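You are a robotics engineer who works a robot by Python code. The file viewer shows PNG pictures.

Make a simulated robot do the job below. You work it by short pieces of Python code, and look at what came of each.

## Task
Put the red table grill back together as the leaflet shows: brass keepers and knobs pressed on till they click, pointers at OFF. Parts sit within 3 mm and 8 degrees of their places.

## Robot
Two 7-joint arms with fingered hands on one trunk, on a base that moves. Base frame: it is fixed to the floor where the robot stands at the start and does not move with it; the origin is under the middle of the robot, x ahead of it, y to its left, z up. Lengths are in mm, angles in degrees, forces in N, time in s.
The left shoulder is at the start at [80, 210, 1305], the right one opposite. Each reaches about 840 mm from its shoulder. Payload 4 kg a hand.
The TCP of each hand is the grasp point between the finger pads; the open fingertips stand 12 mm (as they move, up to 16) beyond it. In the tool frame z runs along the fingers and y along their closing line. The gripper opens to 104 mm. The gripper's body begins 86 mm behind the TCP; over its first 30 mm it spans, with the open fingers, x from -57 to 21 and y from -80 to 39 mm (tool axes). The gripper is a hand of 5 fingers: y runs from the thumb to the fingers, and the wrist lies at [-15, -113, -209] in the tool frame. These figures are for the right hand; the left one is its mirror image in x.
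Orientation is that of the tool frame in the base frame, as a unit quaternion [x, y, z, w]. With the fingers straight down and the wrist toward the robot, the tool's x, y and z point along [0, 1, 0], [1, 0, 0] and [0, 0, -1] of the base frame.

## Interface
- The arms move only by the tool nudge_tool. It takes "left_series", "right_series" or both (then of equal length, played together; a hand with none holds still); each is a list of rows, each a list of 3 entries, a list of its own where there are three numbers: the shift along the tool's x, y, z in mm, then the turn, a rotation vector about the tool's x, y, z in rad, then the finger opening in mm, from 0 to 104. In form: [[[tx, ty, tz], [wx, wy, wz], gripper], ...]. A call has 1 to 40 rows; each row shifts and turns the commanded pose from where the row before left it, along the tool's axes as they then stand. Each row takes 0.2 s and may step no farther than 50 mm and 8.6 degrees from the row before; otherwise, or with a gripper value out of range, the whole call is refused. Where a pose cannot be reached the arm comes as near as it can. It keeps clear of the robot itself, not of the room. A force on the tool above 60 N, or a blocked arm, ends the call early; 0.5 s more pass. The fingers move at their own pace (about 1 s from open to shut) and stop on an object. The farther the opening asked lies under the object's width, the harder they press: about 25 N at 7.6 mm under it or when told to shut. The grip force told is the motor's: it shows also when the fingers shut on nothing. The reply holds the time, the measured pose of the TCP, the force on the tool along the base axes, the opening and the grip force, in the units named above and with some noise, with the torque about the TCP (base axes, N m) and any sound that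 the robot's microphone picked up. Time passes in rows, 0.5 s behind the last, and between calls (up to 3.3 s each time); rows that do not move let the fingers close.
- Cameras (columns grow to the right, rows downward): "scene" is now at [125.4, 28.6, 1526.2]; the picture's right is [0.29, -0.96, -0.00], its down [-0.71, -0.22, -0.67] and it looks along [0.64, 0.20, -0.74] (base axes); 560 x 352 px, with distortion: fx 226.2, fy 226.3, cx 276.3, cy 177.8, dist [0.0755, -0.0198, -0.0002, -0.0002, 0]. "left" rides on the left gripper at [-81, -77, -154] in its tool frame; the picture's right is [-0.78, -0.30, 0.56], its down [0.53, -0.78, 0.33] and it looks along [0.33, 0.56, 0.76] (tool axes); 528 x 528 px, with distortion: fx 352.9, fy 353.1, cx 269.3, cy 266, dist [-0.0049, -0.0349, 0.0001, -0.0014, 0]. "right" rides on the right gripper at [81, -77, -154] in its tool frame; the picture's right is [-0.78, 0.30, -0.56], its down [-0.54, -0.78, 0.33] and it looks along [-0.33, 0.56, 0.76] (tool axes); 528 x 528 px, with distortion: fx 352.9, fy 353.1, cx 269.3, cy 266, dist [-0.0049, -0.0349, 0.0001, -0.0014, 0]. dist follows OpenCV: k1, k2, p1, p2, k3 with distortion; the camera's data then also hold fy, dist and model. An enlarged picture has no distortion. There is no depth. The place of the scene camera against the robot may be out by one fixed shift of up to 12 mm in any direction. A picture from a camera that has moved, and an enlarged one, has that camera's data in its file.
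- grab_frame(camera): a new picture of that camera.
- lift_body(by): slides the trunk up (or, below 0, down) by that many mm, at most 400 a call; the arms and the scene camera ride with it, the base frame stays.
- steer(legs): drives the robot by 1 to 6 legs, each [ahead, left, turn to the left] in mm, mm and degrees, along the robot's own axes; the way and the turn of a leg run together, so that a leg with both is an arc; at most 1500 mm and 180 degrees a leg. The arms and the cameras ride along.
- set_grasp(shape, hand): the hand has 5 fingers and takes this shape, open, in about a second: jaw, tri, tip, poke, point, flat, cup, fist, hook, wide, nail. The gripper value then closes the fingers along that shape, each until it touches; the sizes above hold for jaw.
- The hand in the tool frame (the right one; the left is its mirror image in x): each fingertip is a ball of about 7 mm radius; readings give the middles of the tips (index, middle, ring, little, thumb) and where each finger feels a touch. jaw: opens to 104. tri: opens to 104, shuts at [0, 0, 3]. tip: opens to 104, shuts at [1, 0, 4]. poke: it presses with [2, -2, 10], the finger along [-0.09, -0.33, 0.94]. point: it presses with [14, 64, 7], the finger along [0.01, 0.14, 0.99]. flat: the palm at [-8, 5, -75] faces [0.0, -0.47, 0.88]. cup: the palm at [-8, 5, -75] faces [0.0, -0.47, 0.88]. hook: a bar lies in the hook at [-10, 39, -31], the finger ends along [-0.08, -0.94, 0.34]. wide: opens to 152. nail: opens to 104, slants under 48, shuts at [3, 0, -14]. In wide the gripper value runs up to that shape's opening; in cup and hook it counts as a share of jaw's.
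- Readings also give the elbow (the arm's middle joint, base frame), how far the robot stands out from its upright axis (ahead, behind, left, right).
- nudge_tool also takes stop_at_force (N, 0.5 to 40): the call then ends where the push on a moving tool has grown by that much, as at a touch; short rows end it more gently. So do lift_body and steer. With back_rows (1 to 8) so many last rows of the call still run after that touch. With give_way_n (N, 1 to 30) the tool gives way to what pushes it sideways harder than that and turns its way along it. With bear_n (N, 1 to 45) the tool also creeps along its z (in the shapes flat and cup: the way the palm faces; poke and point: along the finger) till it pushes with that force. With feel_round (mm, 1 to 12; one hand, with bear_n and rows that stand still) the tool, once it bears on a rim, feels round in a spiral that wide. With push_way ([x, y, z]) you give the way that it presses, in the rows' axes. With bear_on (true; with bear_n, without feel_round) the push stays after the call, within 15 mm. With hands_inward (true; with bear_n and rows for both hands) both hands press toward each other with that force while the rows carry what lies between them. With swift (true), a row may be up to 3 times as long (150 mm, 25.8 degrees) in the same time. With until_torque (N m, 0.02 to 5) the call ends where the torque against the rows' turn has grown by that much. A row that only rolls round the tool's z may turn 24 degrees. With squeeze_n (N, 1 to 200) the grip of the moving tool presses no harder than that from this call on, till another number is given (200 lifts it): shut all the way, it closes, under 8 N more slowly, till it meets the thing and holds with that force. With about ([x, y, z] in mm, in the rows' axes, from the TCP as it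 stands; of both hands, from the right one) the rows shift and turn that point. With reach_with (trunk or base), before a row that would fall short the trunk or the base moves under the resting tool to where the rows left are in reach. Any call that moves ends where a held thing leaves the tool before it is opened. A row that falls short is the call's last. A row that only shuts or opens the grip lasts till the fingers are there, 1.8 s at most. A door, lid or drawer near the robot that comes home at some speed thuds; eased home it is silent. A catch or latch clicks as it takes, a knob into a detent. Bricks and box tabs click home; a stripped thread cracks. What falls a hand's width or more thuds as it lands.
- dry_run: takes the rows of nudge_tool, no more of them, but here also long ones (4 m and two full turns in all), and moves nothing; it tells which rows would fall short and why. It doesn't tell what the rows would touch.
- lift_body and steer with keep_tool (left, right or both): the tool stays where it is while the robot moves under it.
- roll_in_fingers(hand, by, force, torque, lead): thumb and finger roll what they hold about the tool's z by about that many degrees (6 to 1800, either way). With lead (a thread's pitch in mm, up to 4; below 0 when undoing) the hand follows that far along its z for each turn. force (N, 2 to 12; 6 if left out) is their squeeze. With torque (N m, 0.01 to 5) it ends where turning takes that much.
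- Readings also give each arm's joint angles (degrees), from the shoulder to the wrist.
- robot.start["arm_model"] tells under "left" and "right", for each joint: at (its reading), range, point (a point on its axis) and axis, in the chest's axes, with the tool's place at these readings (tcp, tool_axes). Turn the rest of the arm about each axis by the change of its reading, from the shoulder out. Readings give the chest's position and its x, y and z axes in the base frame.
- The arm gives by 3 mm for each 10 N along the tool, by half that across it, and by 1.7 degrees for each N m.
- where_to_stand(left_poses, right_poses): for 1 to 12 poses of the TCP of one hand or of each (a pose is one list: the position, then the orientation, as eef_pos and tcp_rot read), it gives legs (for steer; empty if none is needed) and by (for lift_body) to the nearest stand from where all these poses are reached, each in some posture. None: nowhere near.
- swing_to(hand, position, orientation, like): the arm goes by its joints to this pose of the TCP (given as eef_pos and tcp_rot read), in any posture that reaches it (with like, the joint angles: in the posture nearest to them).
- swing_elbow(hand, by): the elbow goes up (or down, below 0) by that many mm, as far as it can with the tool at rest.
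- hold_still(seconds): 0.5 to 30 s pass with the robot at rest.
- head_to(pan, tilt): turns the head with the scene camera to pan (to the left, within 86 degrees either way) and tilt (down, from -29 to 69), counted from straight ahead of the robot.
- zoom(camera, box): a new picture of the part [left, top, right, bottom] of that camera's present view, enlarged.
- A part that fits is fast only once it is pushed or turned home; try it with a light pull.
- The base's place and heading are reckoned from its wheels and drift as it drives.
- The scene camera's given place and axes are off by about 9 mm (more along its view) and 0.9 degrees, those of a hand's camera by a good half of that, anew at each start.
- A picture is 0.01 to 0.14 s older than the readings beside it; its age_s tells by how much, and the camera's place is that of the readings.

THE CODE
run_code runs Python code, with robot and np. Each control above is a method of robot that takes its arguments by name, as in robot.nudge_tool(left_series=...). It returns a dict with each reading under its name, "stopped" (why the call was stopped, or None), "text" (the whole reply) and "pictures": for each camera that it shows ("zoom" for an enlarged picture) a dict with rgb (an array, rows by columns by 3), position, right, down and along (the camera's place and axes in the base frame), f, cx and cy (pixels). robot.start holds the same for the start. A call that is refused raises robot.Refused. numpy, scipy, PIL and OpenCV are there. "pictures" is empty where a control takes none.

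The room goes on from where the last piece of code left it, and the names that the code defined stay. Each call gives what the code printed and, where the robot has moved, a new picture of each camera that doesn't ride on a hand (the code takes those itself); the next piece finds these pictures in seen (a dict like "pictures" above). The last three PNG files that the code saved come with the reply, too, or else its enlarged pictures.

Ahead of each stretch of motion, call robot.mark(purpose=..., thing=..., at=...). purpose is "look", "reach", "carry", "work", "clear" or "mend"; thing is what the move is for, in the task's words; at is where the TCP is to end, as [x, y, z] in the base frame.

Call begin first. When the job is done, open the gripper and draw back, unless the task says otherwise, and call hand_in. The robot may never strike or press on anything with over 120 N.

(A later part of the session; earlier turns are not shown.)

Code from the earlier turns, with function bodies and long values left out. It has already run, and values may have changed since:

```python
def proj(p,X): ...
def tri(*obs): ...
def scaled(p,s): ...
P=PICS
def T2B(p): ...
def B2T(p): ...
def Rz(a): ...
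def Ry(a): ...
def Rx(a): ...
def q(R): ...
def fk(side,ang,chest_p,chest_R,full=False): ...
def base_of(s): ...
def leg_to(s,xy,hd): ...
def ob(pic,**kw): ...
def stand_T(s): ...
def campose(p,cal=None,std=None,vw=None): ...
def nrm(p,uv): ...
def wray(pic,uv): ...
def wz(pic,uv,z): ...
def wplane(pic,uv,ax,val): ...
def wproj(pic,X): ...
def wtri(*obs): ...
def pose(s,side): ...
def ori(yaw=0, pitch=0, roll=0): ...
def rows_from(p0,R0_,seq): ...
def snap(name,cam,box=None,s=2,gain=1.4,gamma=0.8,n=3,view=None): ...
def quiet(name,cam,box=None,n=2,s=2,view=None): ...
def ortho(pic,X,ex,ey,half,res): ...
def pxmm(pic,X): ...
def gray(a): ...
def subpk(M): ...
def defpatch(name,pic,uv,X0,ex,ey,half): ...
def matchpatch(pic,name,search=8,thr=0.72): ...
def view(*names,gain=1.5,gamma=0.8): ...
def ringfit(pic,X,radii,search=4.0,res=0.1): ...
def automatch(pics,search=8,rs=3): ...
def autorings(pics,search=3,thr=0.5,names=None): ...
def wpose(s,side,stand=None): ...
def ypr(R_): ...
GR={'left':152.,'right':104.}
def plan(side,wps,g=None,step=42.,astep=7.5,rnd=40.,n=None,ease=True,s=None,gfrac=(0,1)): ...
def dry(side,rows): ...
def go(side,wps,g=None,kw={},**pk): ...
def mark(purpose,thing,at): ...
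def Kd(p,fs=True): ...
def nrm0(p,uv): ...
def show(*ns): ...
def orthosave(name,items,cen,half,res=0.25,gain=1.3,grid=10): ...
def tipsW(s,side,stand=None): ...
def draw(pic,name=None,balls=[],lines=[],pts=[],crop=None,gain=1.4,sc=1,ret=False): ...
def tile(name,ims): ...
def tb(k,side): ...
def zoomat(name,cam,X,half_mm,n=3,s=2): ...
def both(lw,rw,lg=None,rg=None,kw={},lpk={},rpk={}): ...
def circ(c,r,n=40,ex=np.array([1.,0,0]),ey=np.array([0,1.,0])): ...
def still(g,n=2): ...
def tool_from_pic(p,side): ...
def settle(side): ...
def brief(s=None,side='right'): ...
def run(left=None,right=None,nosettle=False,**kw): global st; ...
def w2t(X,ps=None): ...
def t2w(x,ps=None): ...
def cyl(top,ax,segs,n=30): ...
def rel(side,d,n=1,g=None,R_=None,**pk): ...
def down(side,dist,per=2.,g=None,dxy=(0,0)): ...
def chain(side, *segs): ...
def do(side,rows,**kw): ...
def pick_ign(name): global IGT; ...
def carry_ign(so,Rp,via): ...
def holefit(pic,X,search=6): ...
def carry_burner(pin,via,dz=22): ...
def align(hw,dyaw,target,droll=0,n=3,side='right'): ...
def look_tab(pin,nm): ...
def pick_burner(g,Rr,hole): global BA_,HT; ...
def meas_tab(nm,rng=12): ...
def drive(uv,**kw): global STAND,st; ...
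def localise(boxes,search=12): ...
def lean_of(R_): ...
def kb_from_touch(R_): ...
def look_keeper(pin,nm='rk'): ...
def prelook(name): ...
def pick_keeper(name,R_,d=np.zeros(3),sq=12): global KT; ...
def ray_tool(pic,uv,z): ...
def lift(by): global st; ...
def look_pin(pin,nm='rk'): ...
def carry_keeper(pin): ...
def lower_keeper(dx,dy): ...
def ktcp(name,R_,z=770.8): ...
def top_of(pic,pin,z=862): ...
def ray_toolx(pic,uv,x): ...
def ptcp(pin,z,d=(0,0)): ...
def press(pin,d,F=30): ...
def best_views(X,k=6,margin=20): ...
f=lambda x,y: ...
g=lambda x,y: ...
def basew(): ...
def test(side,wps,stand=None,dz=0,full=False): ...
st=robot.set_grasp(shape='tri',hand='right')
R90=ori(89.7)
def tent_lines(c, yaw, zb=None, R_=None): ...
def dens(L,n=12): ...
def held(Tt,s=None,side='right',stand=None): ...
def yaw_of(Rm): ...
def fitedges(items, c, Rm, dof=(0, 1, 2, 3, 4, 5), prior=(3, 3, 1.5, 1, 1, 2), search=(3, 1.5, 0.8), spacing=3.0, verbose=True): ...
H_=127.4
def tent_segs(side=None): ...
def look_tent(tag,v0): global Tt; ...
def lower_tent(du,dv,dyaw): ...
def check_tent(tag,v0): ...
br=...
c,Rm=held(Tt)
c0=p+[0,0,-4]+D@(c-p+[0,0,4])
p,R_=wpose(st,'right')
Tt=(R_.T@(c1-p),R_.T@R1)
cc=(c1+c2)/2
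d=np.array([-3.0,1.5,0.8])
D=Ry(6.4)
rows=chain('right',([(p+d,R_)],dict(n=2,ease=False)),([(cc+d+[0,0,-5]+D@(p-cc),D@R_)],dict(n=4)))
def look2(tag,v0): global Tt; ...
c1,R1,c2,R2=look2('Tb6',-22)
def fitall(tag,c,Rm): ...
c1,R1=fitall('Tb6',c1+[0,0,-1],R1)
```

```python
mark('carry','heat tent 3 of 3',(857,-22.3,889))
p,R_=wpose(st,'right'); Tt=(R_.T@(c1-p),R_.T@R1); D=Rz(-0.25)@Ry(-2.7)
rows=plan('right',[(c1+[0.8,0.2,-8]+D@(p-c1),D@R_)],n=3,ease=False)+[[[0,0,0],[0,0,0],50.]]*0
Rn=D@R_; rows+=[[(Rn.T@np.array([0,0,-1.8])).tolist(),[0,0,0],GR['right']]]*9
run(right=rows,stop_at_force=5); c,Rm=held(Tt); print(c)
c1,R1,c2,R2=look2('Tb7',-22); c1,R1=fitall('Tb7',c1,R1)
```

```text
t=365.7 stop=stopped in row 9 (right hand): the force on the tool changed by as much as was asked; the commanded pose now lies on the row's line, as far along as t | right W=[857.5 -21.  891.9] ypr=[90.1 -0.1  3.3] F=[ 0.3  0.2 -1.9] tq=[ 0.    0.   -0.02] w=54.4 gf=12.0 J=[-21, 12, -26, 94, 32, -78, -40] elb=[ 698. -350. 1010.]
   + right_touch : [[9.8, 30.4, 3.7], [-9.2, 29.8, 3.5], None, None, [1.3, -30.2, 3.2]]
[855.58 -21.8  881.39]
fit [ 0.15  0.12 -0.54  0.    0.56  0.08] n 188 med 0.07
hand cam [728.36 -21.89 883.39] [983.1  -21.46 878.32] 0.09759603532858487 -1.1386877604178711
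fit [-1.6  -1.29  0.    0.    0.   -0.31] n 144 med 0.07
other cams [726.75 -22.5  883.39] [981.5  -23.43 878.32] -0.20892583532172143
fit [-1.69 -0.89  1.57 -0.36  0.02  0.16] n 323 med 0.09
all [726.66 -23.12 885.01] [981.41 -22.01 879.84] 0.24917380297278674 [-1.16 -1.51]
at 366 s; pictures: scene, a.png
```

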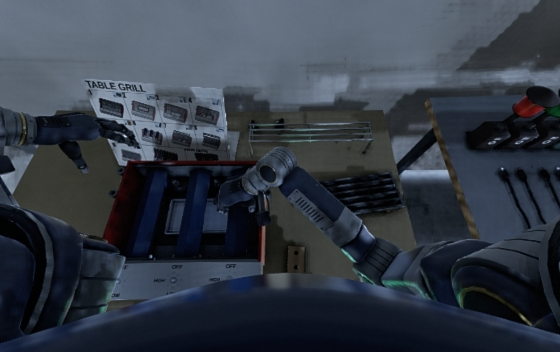

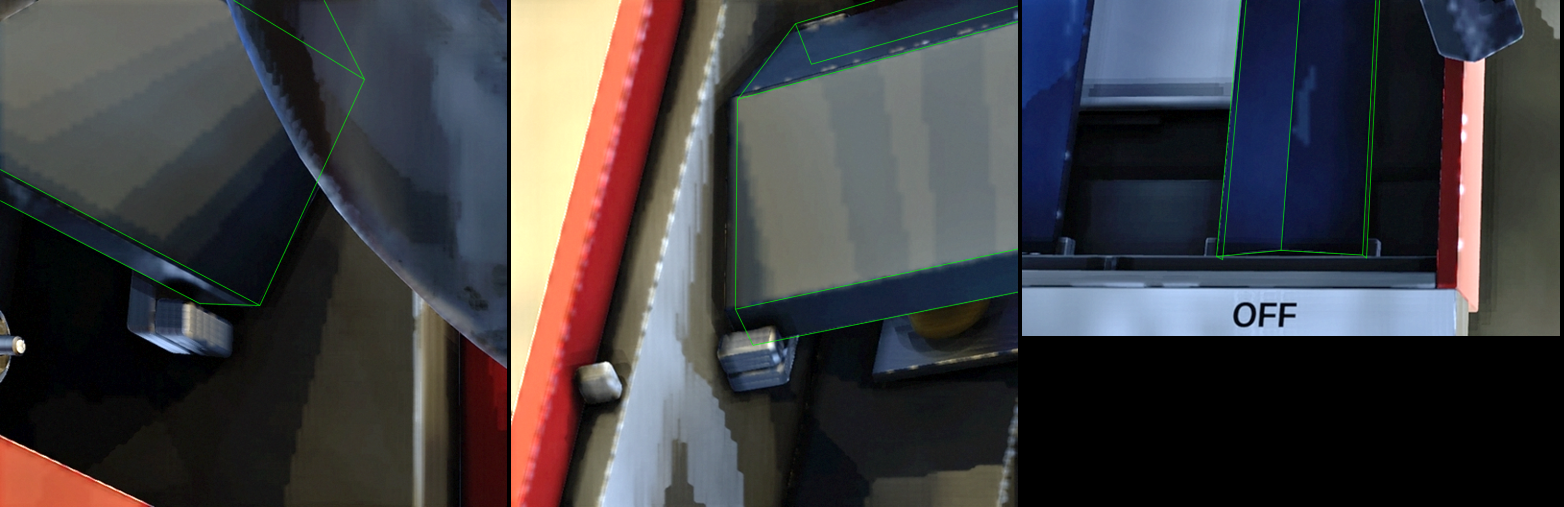

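```python
zoomat('Tb7f','right',np.array([732,-22,888.]),55,n=4); zoomat('Tb7g','left',np.array([732,-10,888.]),50,n=4); zoomat('Tb7h','scene',np.array([732,-22,888.]),40,n=5)
tile('a',[draw('Tb7f',ret=True,sc=0.75,gain=3.5),draw('Tb7g',ret=True,sc=0.75,gain=2.5)]); draw('Tb7h',gain=5)
```

```text
at 366 s; pictures: a.png, Tb7h.png
```

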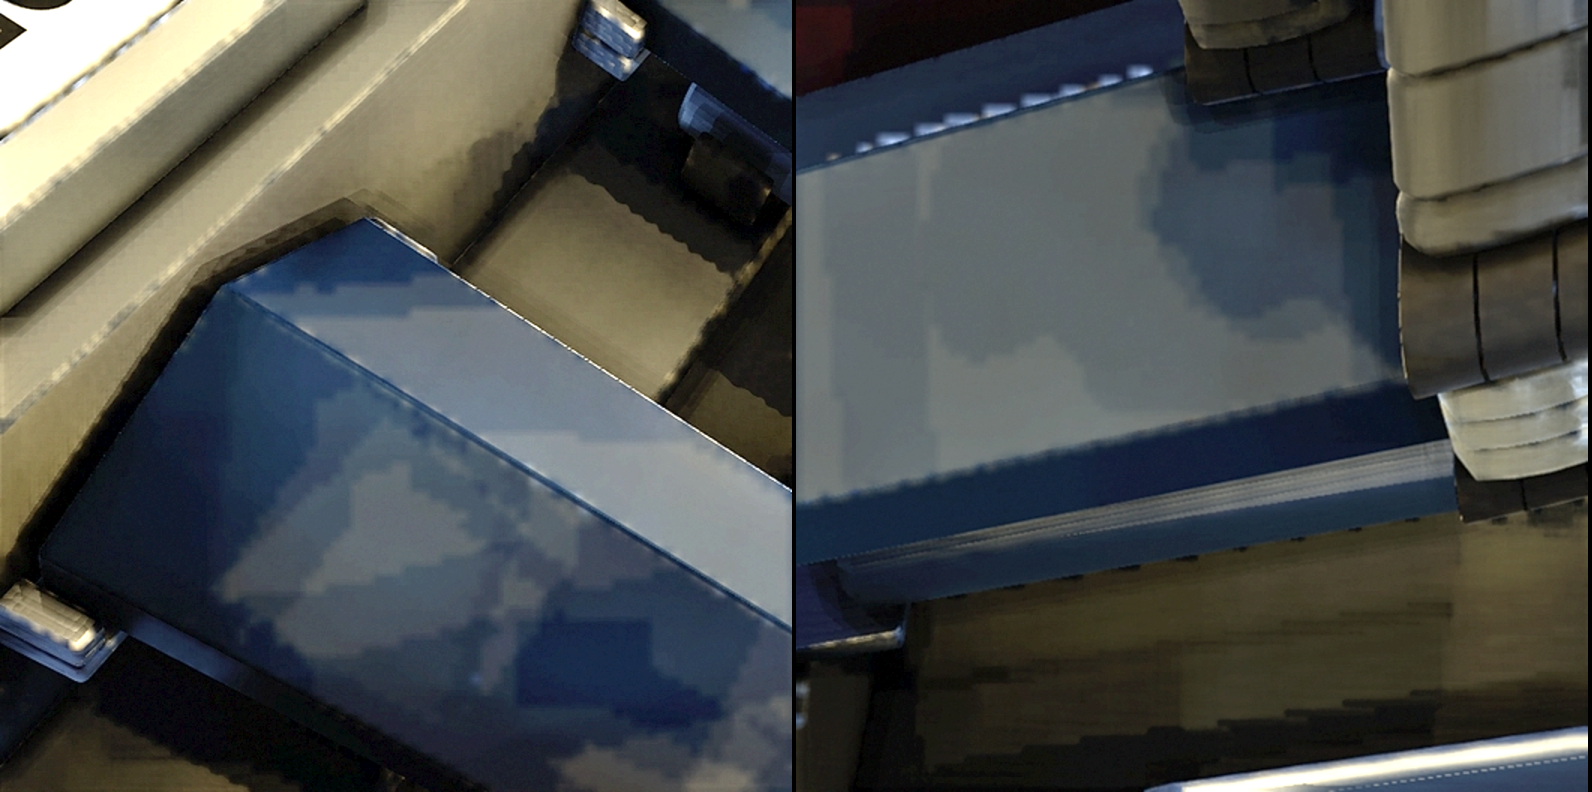

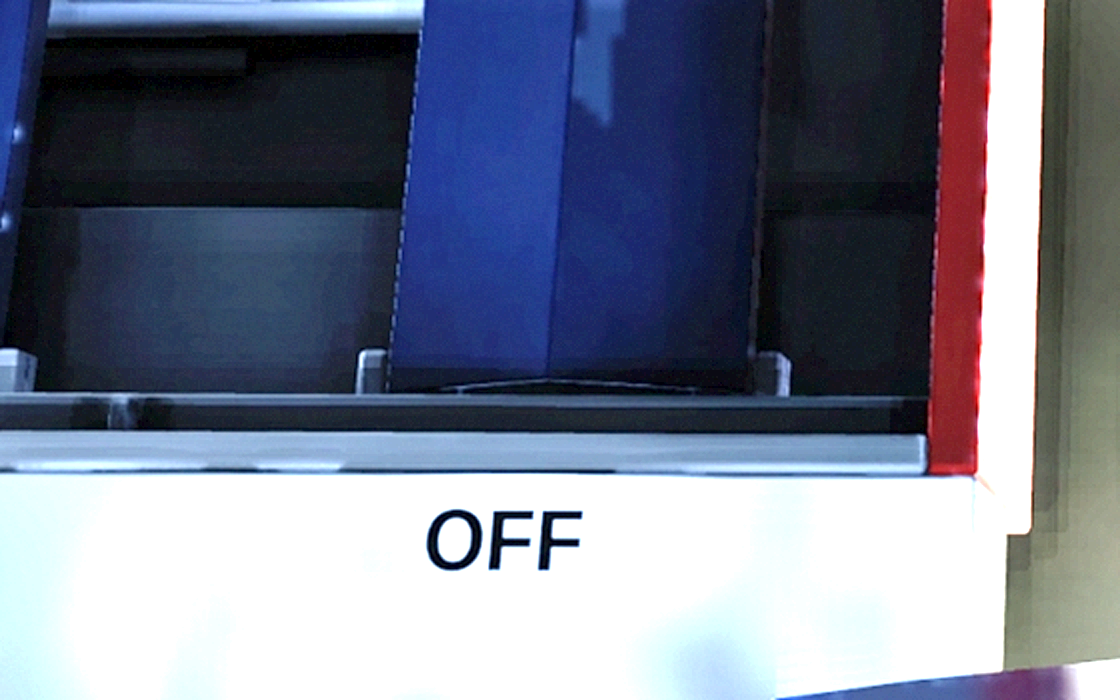

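```python
run(right=down('right',4.5,1.5),stop_at_force=6)
p,R_=wpose(st,'right')
mark('clear','heat tent 3 of 3',(860,-30,965))
rows=chain('right',('still',66,3),([(p+[0,2,40],R_),((862,-30,965),ori(88))],dict(step=32,rnd=15)))
do('right',rows)
quiet('Tb8r','right',None,n=3); zoomat('Tb8s','scene',np.array([760,40,895.]),120); zoomat('Tb8l','left',np.array([975,40,890.]),110)
for v0 in (-22.2,107.7):
    c1,R1=fitedges([('Tb8r',tent_segs(-1)),('Tb8l',tent_segs(1)),('Tb8s',tent_segs())],(855.5,v0,877.5),Rz(-0.3),prior=(2,2,2,1,2,2),search=(3,1.5,0.8))
    print('all',c1+R1@[-H_,0,0],c1+R1@[H_,0,0],yaw_of(R1),np.degrees(np.arcsin(R1[2,:2])))
Ls=dens(tent_lines((855.3,-22.2,877.5),-0.3)+tent_lines((856,107.7,877.5),-0.3)+tent_lines((856.7,238,877.5),-0.3))
draw('Tb8r',lines=Ls,gain=2); draw('Tb8l',lines=Ls,gain=2)
```

```text
t=366.5 stop= | right W=[855.8 -20.3 889.6] ypr=[90.1  0.   3.3] F=[1.1 0.7 2.4] tq=[ 0.01 -0.01 -0.02] w=54.4 gf=12.1 J=[-21, 12, -26, 93, 32, -77, -40] elb=[ 695. -347. 1010.]
   + right_touch : [[9.1, 30.1, 3.5], [-9.5, 29.9, 3.1], None, None, [1.5, -30.0, 3.8]]
t=369.1 stop= | right W=[862.5 -29.9 962.6] ypr=[87.7 -0.1  0. ] F=[-0.1 -0.9  0.5] tq=[0.01 0.02 0.  ] w=66.2 gf=0.0 J=[-22, 16, -26, 105, 29, -88, -32] elb=[ 718. -341. 1011.]
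fit [-1.07  0.87  2.25  0.94  0.19  0.36] n 289 med 0.13
all [727.03 -21.46 880.18] [981.83 -21.2  879.32] 0.05931241110616631 [-0.19  0.94]
fit [-0.15 -1.64  2.43 -0.57  0.62  0.26] n 410 med 0.17
all [727.95 106.15 881.3 ] [982.74 105.97 878.55] -0.04099295755776561 [-0.62 -0.58]
at 369 s; pictures: scene, Tb8r.png, Tb8l.png
```

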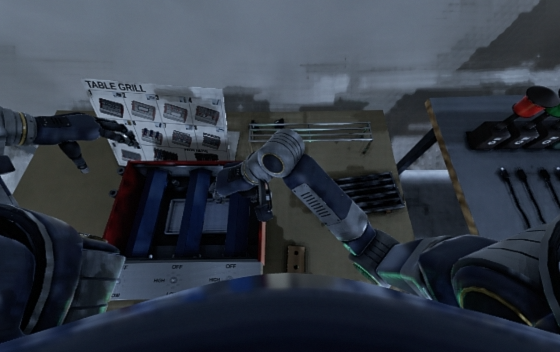

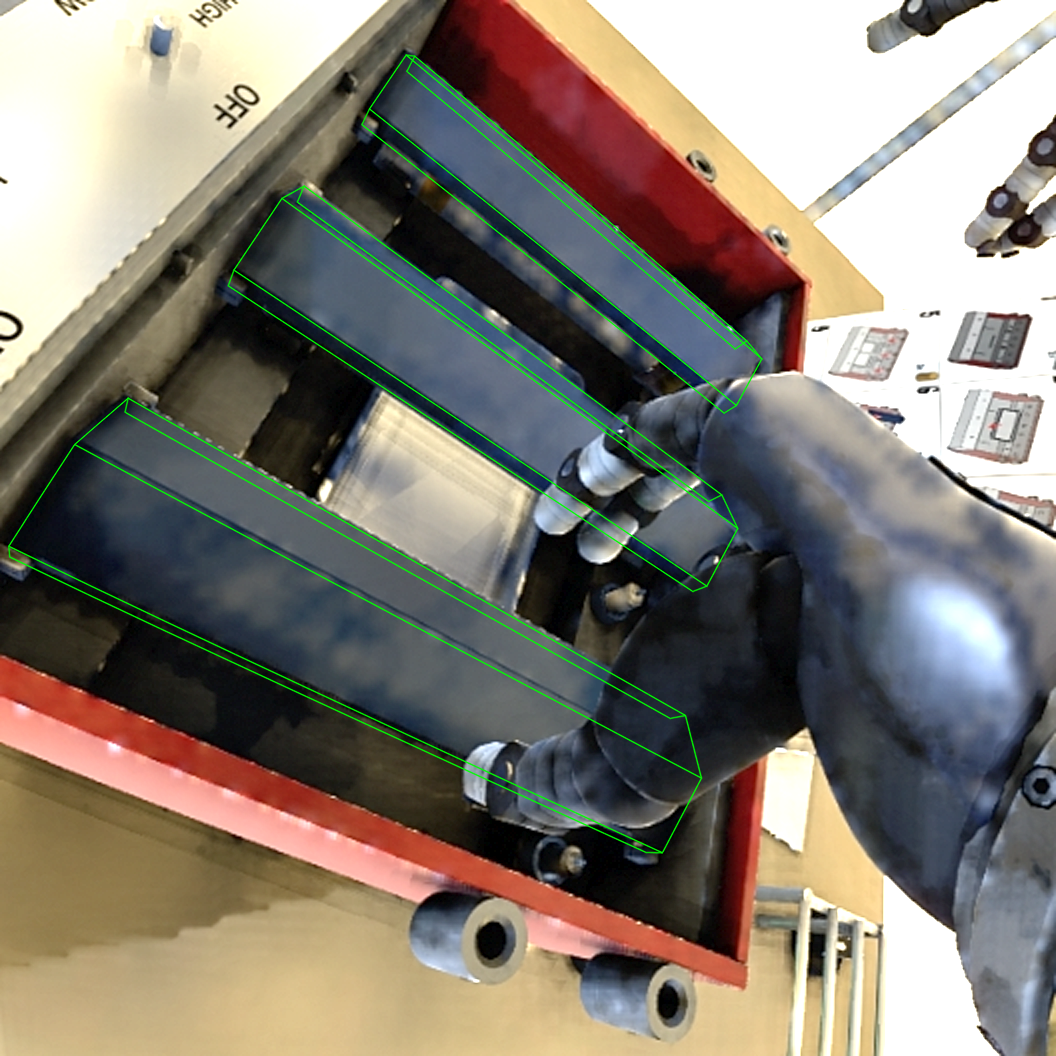

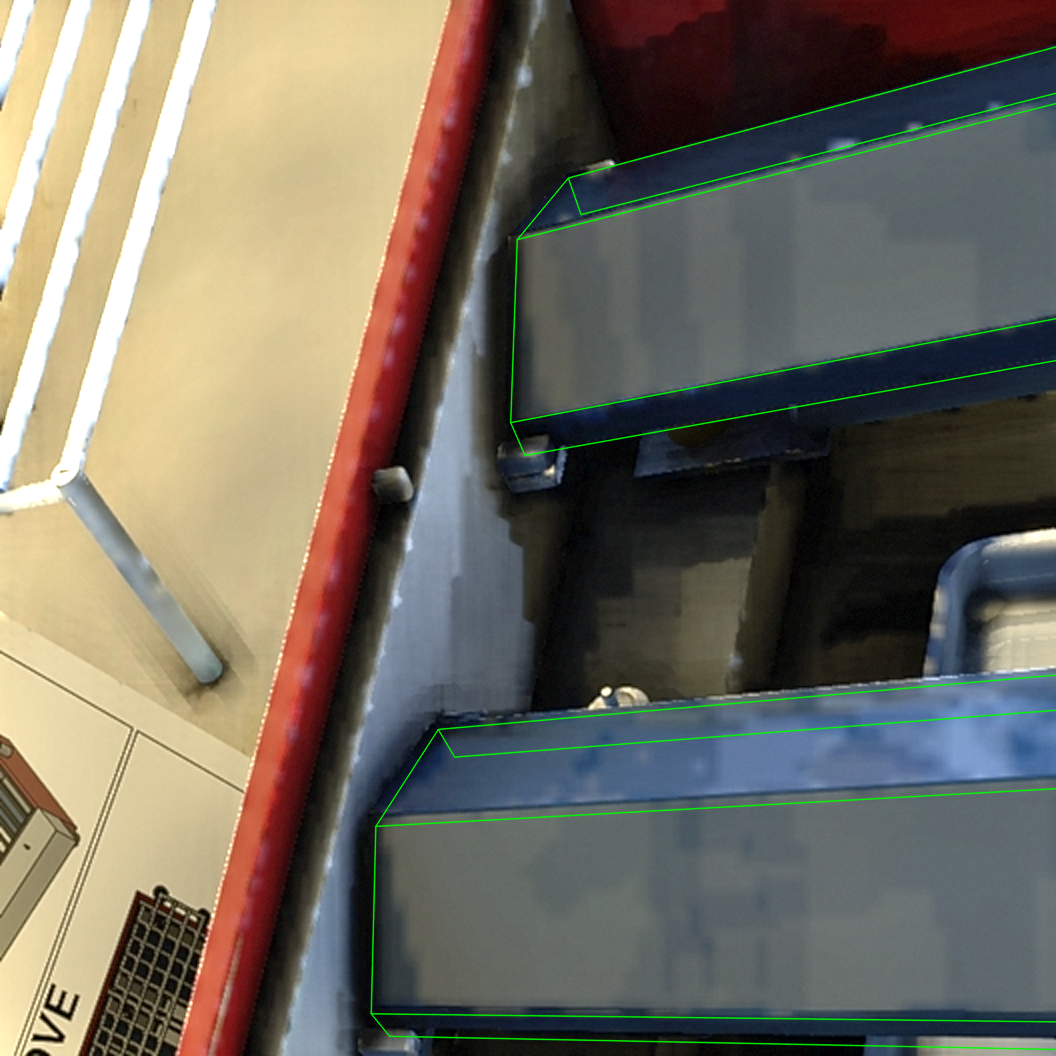

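```python
orthosave('a',[('Tgr5',797)],(937,-404),(95,160),res=0.25,gain=2)
orthosave('b',[('Ta1',797)],(937,-404),(95,160),res=0.25,gain=2.5)
draw('Tgr5r',gain=2.5)
```

```text
a: tile 1281 px wide; u=937+(380-row)*0.25, v=-404+(640-col)*0.25
b: tile 1281 px wide; u=937+(380-row)*0.25, v=-404+(640-col)*0.25
at 369 s; pictures: a.png, b.png, Tgr5r.png
```

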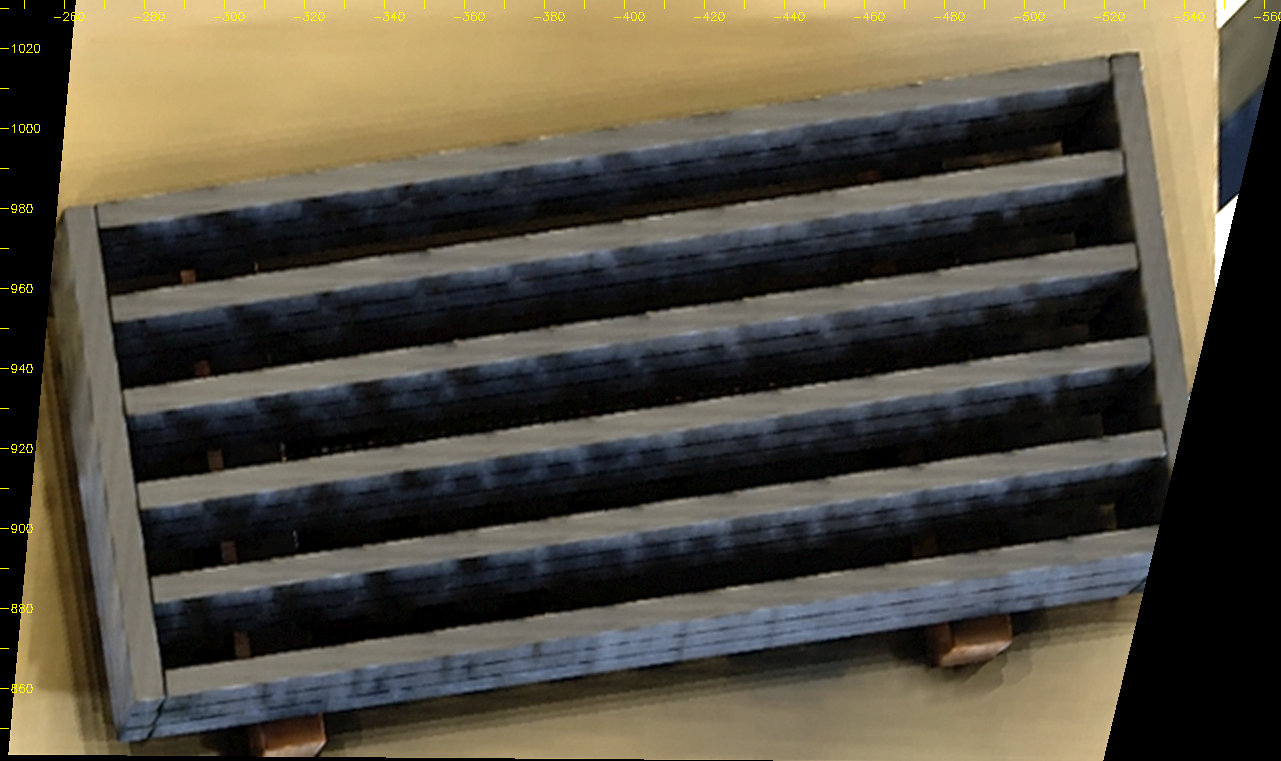

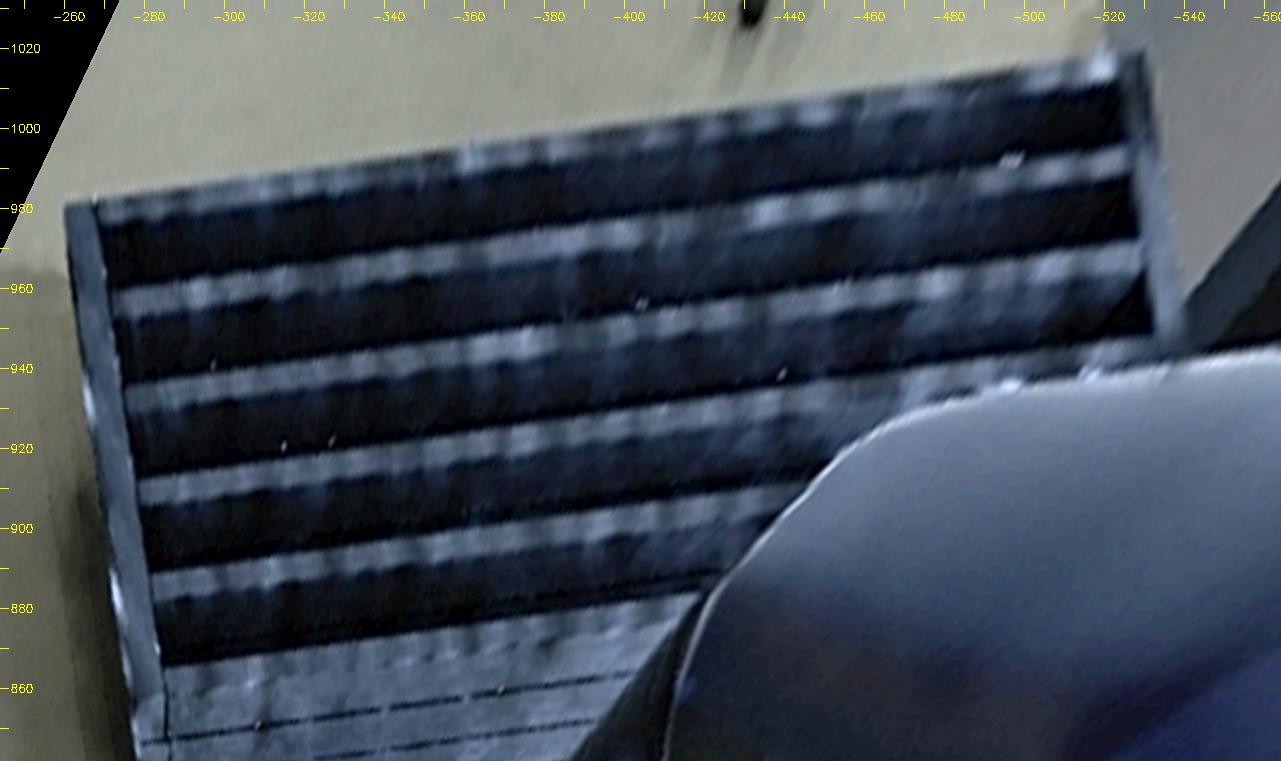

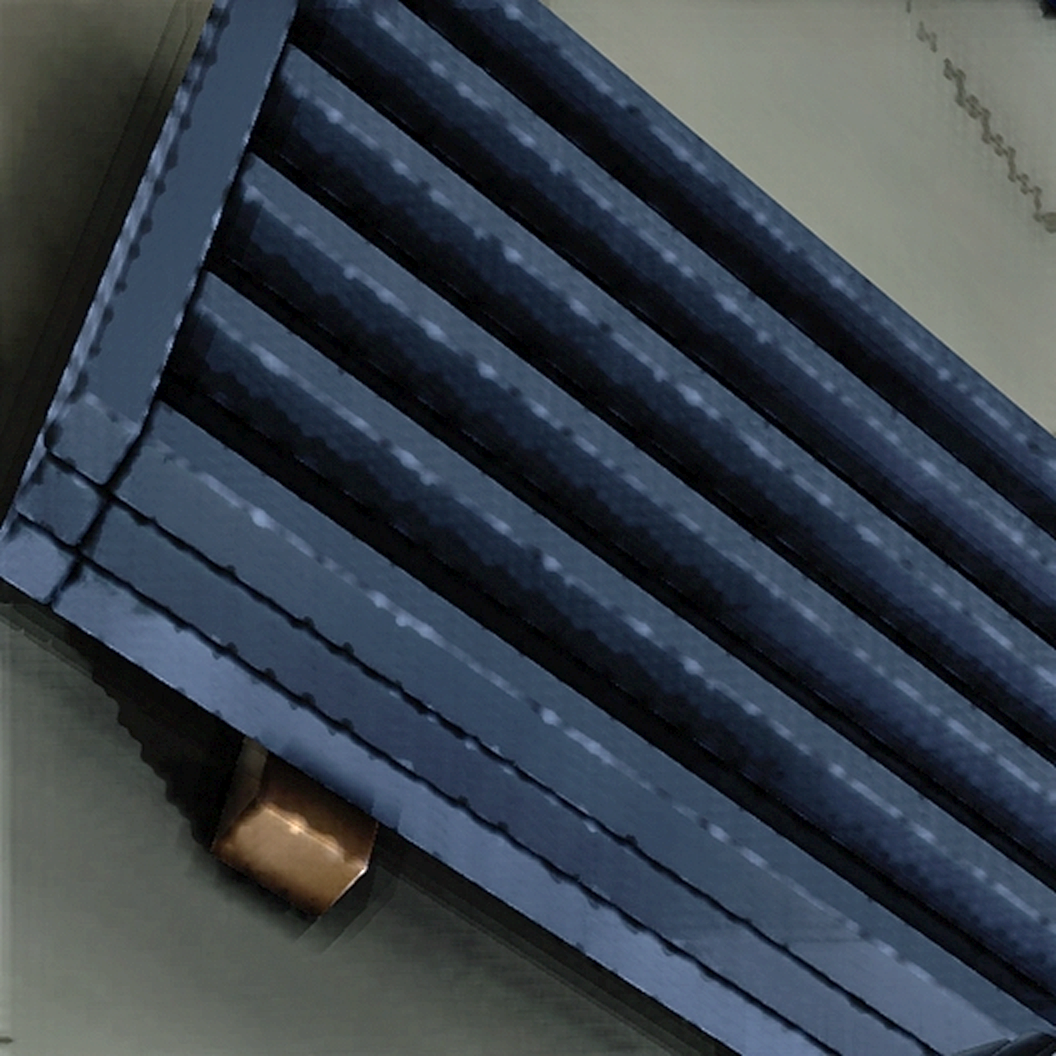

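```python
def toolpt(pic,uv,x):
    p,R_=wpose(P[pic]['st'],'right',P[pic]['stand']); o,v=wray(pic,uv); o=R_.T@(o-p); v=R_.T@v; return (o+v*(x-o[0])/v[0]).round(1)
print(P['Ta1']['st']['right_fingertips'])
print('DIP',toolpt('Ta1',(573,460),16),'PIP',toolpt('Ta1',(626,417),17),'thumb IP',toolpt('Ta1',(502,788),10),toolpt('Ta1',(502,788),8))
print(P['Ta2']['st']['right_fingertips'])
print('DIP',toolpt('Ta2',(566,479),16),'PIP',toolpt('Ta2',(619,431),17),'thumb IP',toolpt('Ta2',(511,754),10))
GL,GW=135.5,62.3
def grate_segs(full=True):
    S=[((-GL,-GW,0),(GL,-GW,0)),((-GL,GW,0),(GL,GW,0)),((-GL,-GW,0),(-GL,GW,0)),((GL,-GW,0),(GL,GW,0))]
    if full:
        pit=(2*GW-6)/5
        for i in range(6):
            y=-GW+3+pit*i
            for s in (-3,3):
                if abs(y+s)<GW-1: S.append(((-GL+8,y+s,0),(GL-8,y+s,0)))
        for e in (-GL+8,GL-8):
            for i in range(5): S.append(((e,-GW+6+pit*i,0),(e,-GW+pit*(i+1),0)))
    return S
def seglines(S,c,Rm): return dens([np.array(c)+np.array(s,float)@Rm.T for s in S])
zoomat('Tg0','scene',np.array([937,-404,797.]),115,n=5)
cg,Rg=fitedges([('Tgr5',grate_segs()),('Tgr5r',grate_segs())],(937.6,-403.5,797),Rz(98.3),dof=(0,1,2,5),search=(2,1,0.8)); print(cg,yaw_of(Rg))
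draw('Tgr5',lines=seglines(grate_segs(),cg,Rg),gain=2); draw('Tgr5r',lines=seglines(grate_segs(),cg,Rg)+seglines(grate_segs(False),cg-[0,0,8],Rg)+seglines(grate_segs(False),cg-[0,0,24],Rg),gain=2.5)
```

```text
[[9.1, 45.2, 4.1], [-9.0, 45.2, 3.0], [-25.4, -6.4, -56.2], [-36.1, -8.6, -62.3], [0.0, -46.0, 2.1]]
DIP [ 16.   49.1 -10.3] PIP [ 17.   50.1 -36. ] thumb IP [ 10.  -50.6 -21.2] [  8.  -49.6 -17.5]
[[8.2, 36.2, 4.0], [-9.4, 36.4, 3.5], [-24.7, -6.1, -65.2], [-37.4, -6.1, -70.0], [0.1, -34.2, 3.5]]
DIP [ 16.   41.3 -10.3] PIP [ 17.   45.5 -34.6] thumb IP [ 10.  -42.8 -20.3]
fit [0.79 0.72 0.26 0.   0.   0.01] n 1101 med 0.1
[ 938.39 -402.78  797.26] 98.30798165208556
at 369 s; pictures: Tgr5.png, Tgr5r.png
```

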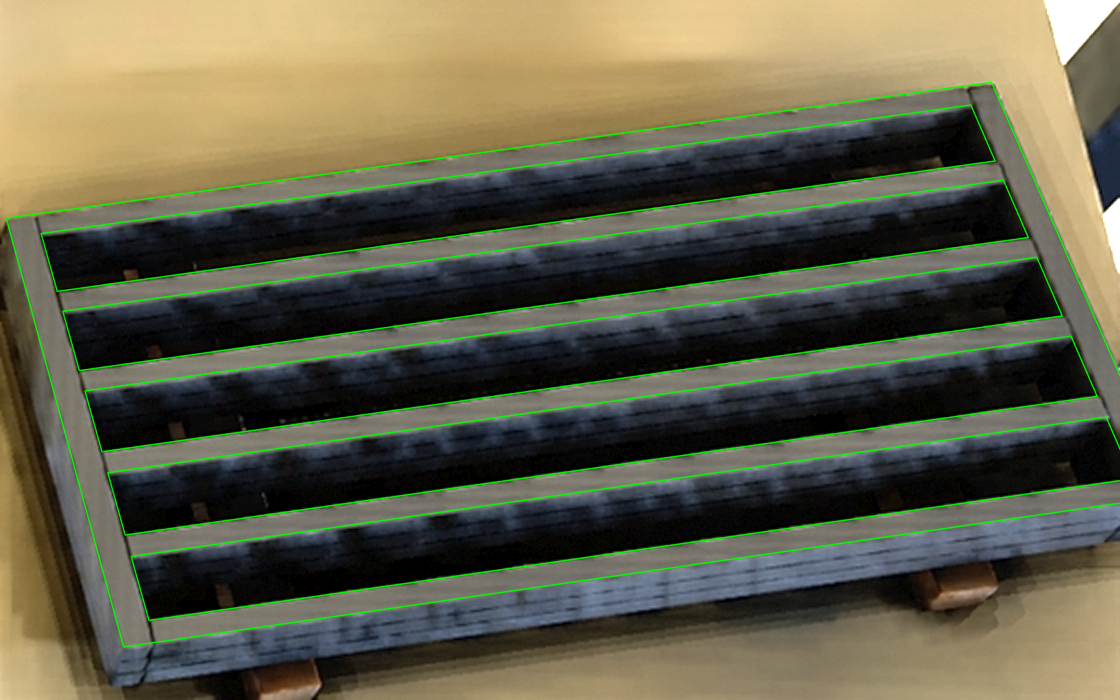

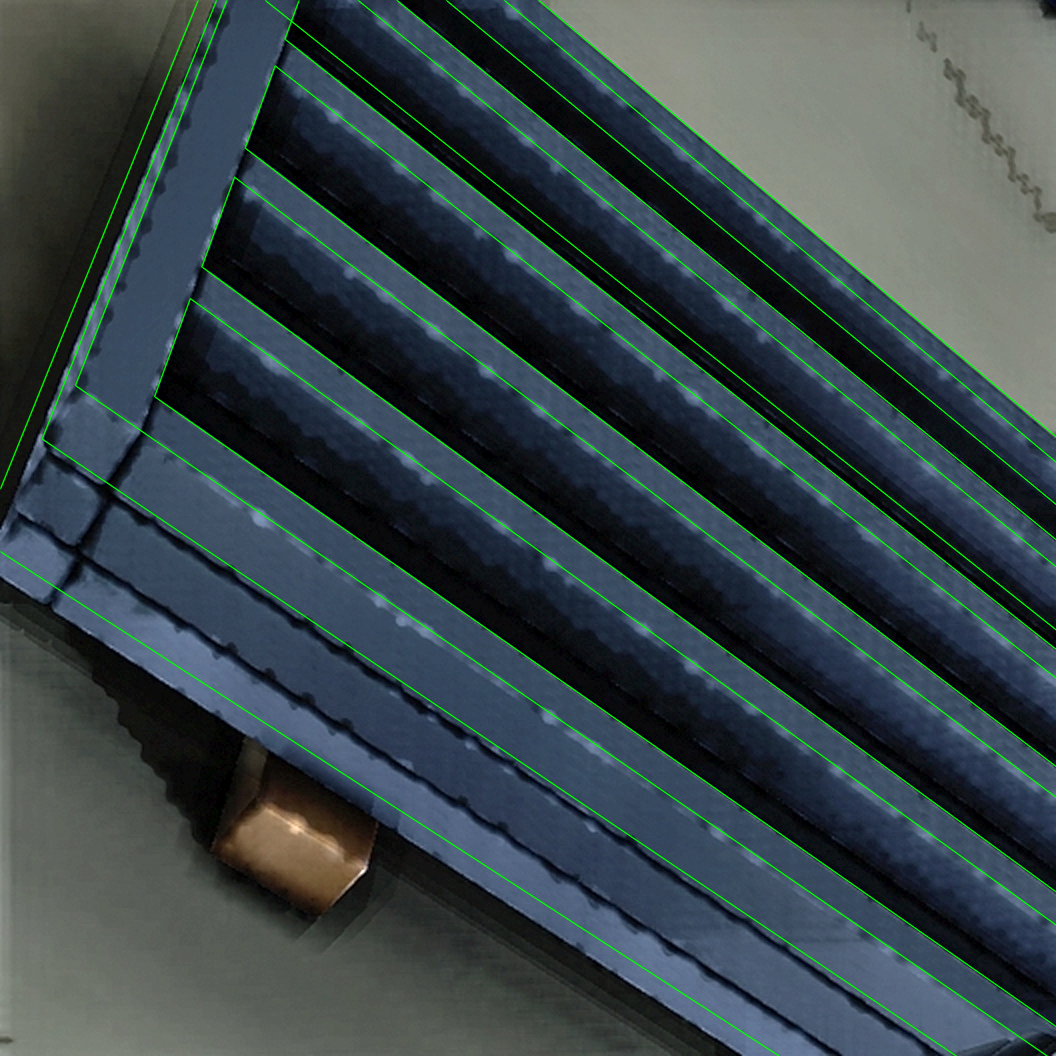

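```python
GW=63.
cg,Rg=fitedges([('Tgr5',grate_segs()),('Tgr5r',grate_segs()),('Tg0',grate_segs())],cg,Rg,dof=(0,1,2,5),search=(1.5,1,0.8)); print(cg,yaw_of(Rg))
brief(st,'left'); pl,Rl=wpose(st,'left')
Rgt=ori(yaw_of(Rg)-90)
for v0 in (238,108,-22):
    print(v0,test('right',[((920,-250,950),ori(45)),((cg[0],cg[1],850),Rgt),((cg[0],cg[1],780),Rgt),((cg[0],cg[1],900),Rgt),((900,-220,975),ori(45)),((857,v0-60,975),R90),((857,v0,921),R90)])[:250])
for tg in [(930,470,1060),(900,450,1050),(880,480,1060)]: print(tg,test('left',[(tg,Rl)])[:200])
```

```text
fit [-0.44 -0.03  0.18  0.    0.   -0.03] n 1556 med 0.23
[ 937.94 -402.82  797.44] 98.27967920961615
t=369.1 stop= | left W=[ 950.2  269.3 1040.6] ypr=[-50.    0.1   0.1] F=[-0.5 -0.5 -0.7] tq=[0. 0. 0.] w=104.5 gf=0.1 J=[85, 46, -48, 92, 75, -106, -61] elb=[ 652.  270. 1086.]
238 every row is in reach
108 every row is in reach
-22 every row is in reach
(930, 470, 1060) every row is in reach
(900, 450, 1050) every row is in reach
(880, 480, 1060) every row is in reach
at 369 s; pictures: scene
```

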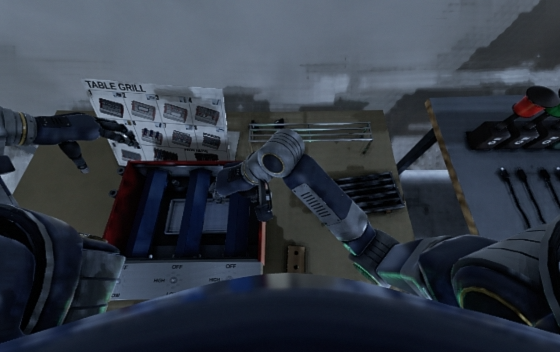

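```python
mark('reach','grate 1 of 3',(cg[0],cg[1],797.6))
both([((930,450,1055),Rl)],[((905,-200,965),ori(55)),((cg[0],cg[1],890),Rgt),((cg[0],cg[1],816),Rgt)],rg=80,rpk=dict(rnd=45,gfrac=(0,0.6)))
def look_grate(tag,c,Rm):
    quiet(tag,'right',None,n=3)
    c1,R1=fitedges([(tag,grate_segs())],c,Rm,dof=(0,1,5),search=(2.5,1.5,0.8)); print(c1,yaw_of(R1))
    t=(tipsW(st,'right')-c1)@R1; print('tips in grate frame',t[[0,1,4]].round(1).tolist())
    draw(tag,lines=seglines(grate_segs(),c1,R1),balls=tb(tag,'right'),gain=2); return c1,R1
c1,R1=look_grate('Tg1',cg,Rg)
```

```text
t=372.3 stop= | left W=[ 929.8  449.8 1052.6] ypr=[-50.    0.1  -0. ] F=[-0.   0.6  0.6] tq=[ 0.01 -0.02  0.02] w=104.5 gf=0.0 J=[82, 67, -42, 48, 78, -108, -90] elb=[ 677.  332. 1174.]
t=372.3 stop= | right W=[ 938.1 -404.1  816.1] ypr=[8.7 0.2 0.2] F=[-0.2  0.2  0.1] tq=[ 0.02  0.03 -0.01] w=81.0 gf=0.2 J=[14, -17, 7, 103, 24, -55, -37] elb=[ 551. -331. 1023.]
fit [-1.03 -1.68  0.    0.    0.    0.29] n 720 med 0.28
[ 936.92 -404.5   797.44] 98.56813052940319
tips in grate frame [[9.4, -47.6, 15.0], [-8.0, -48.3, 14.5], [0.2, 46.5, 15.4]]
at 372 s; pictures: scene, Tg1.png
```

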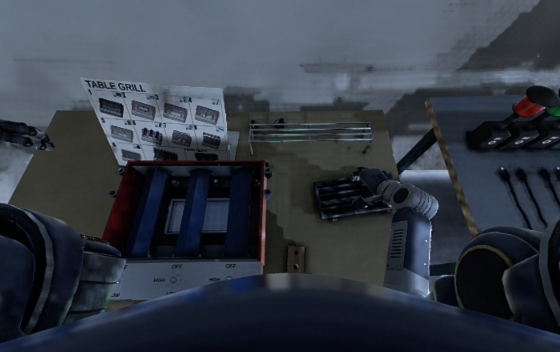

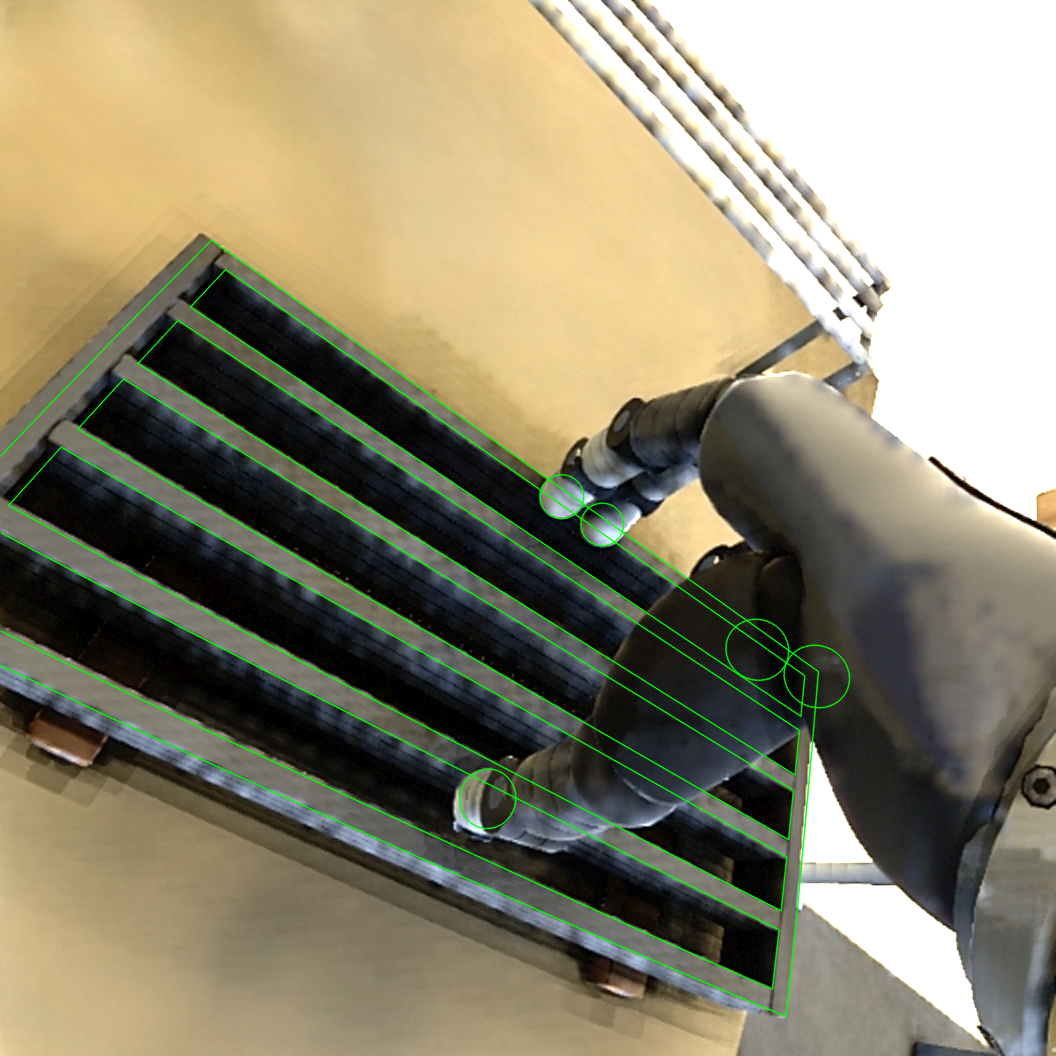

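```python
zoomat('Tg1a','right',cg+Rg@[120,0,0],75); zoomat('Tg1b','right',cg+Rg@[-125,35,0],50)
c1,R1=fitedges([('Tg1',grate_segs()),('Tg1a',grate_segs()),('Tg1b',grate_segs())],cg+[0,0,1.5],Rg,dof=(0,1,2,3,4,5),prior=(3,3,3,0.5,0.5,2),search=(3,1.5,0.8)); print(c1,yaw_of(R1),R1[2])
tile('a',[draw(k,lines=seglines(grate_segs(),c1,R1),ret=True,sc=0.75,gain=2) for k in ('Tg1a','Tg1b')])
t=(tipsW(st,'right')-c1)@R1; print('tips in grate frame',t[[0,1,4]].round(1).tolist())
```

```text
fit [-1.19  0.21 -0.98 -0.45  0.93 -0.07] n 1110 med 0.12
[ 936.75 -402.61  797.96] 98.20817095074827 [-0.01  0.02  1.  ]
tips in grate frame [[7.7, -47.2, 15.4], [-9.7, -48.0, 14.8], [-2.1, 46.9, 14.1]]
at 372 s; pictures: a.png
```

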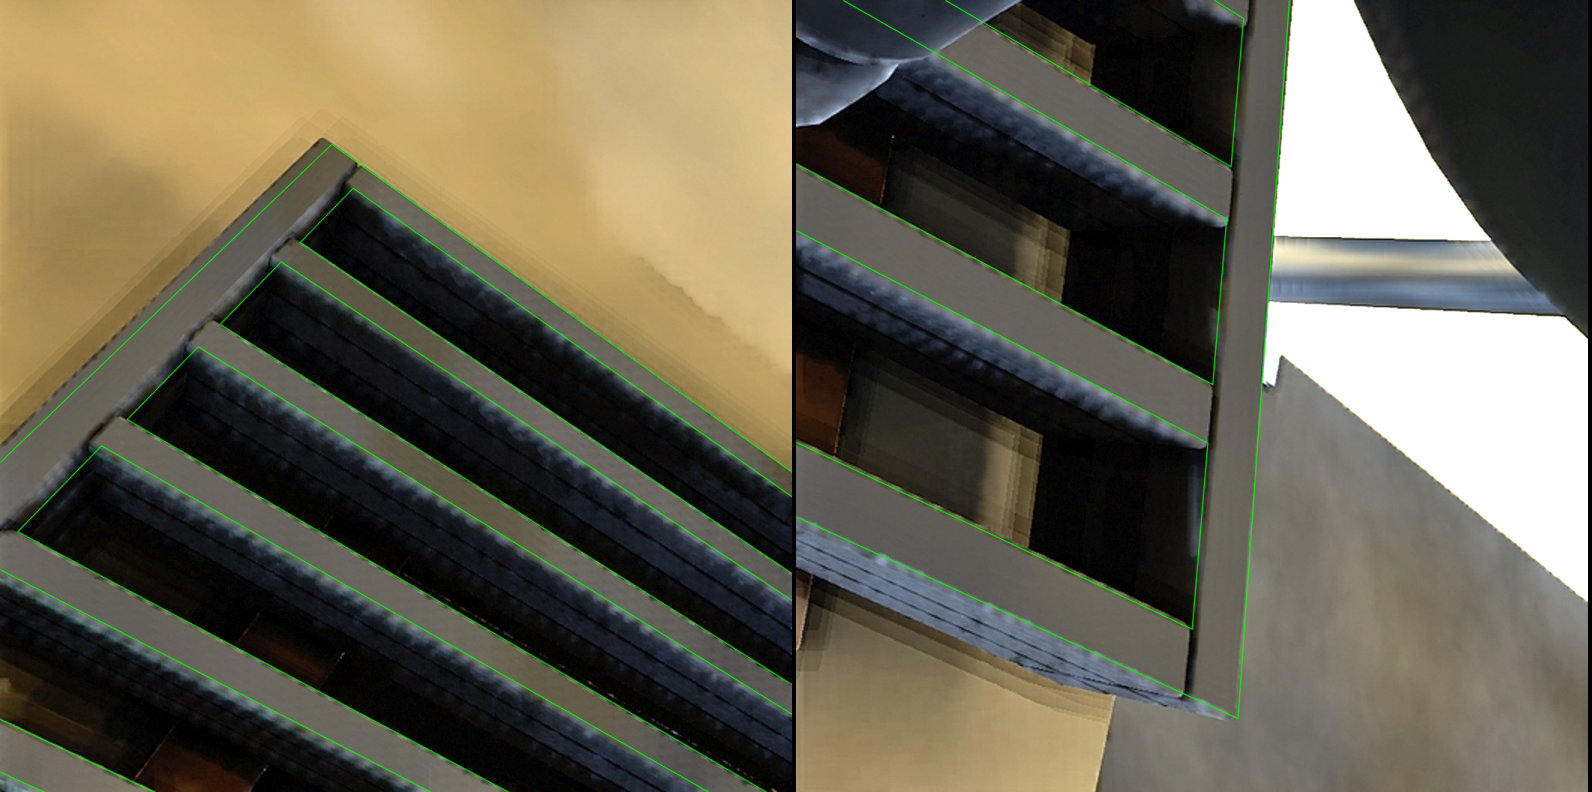

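```python
GB=6.
def grate_segs(full=True):
    S=[((-GL,-GW,0),(GL,-GW,0)),((-GL,GW,0),(GL,GW,0)),((-GL,-GW,0),(-GL,GW,0)),((GL,-GW,0),(GL,GW,0))]
    if full:
        pit=(2*GW-GB)/5
        for i in range(6):
            y=-GW+GB/2+pit*i
            for s in (-GB/2,GB/2):
                if abs(y+s)<GW-1: S.append(((-GL+8,y+s,0),(GL-8,y+s,0)))
    return S
for GL in (135.5,136.5,137.2):
  for GW,GB in ((63,6),(63,7),(62.5,7),(63.5,7)):
    print(GL,GW,GB,end=' ')
    c1,R1=fitedges([('Tg1',grate_segs()),('Tg1a',grate_segs()),('Tg1b',grate_segs())],cg+[-1,0,0.5],Rg,dof=(0,1,2,5),search=(2.5,1.2),spacing=5)
GL,GW,GB=136.5,63,6.5
orthosave('a',[('Tb6l',912),('Tb8l',912),('Tb8r',912)],(990,30),(20,30),res=0.12,gain=2,grid=5)
orthosave('b',[('Tb8r',912),('Tb7f',912),('Tb8r',924),('Tb7h',924)],(722,30),(20,25),res=0.12,gain=1.5,grid=5)
```

```text
135.5 63 6 fit [ 1.17 -3.38 -2.06  0.    0.    0.03] n 683 med 0.16
135.5 63 7 fit [-0.29 -1.56 -0.44  0.    0.    0.08] n 767 med 0.1
135.5 62.5 7 fit [-1.57  1.12  1.32  0.    0.    0.08] n 798 med 0.12
135.5 63.5 7 fit [ 0.76 -3.32 -2.    0.    0.    0.07] n 778 med 0.1
136.5 63 6 fit [ 1.01 -2.38 -2.05  0.    0.    0.03] n 687 med 0.15
136.5 63 7 fit [-0.73  0.7  -0.2   0.    0.    0.08] n 802 med 0.12
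136.5 62.5 7 fit [-1.25  0.48  0.81  0.    0.    0.06] n 801 med 0.11
136.5 63.5 7 fit [ 0.59 -2.3  -1.97  0.    0.    0.07] n 765 med 0.1
137.2 63 6 fit [ 0.52  0.83 -2.    0.    0.    0.04] n 684 med 0.15
137.2 63 7 fit [-0.55  0.18 -0.45  0.    0.    0.07] n 808 med 0.1
137.2 62.5 7 fit [-1.23 -0.38  1.06  0.    0.    0.07] n 771 med 0.11
137.2 63.5 7 fit [ 0.14  0.75 -1.96  0.    0.    0.07] n 779 med 0.1
a: tile 501 px wide; u=990+(166-row)*0.12, v=30+(250-col)*0.12
b: tile 417 px wide; u=722+(166-row)*0.12, v=30+(208-col)*0.12
at 372 s; pictures: a.png, b.png
```

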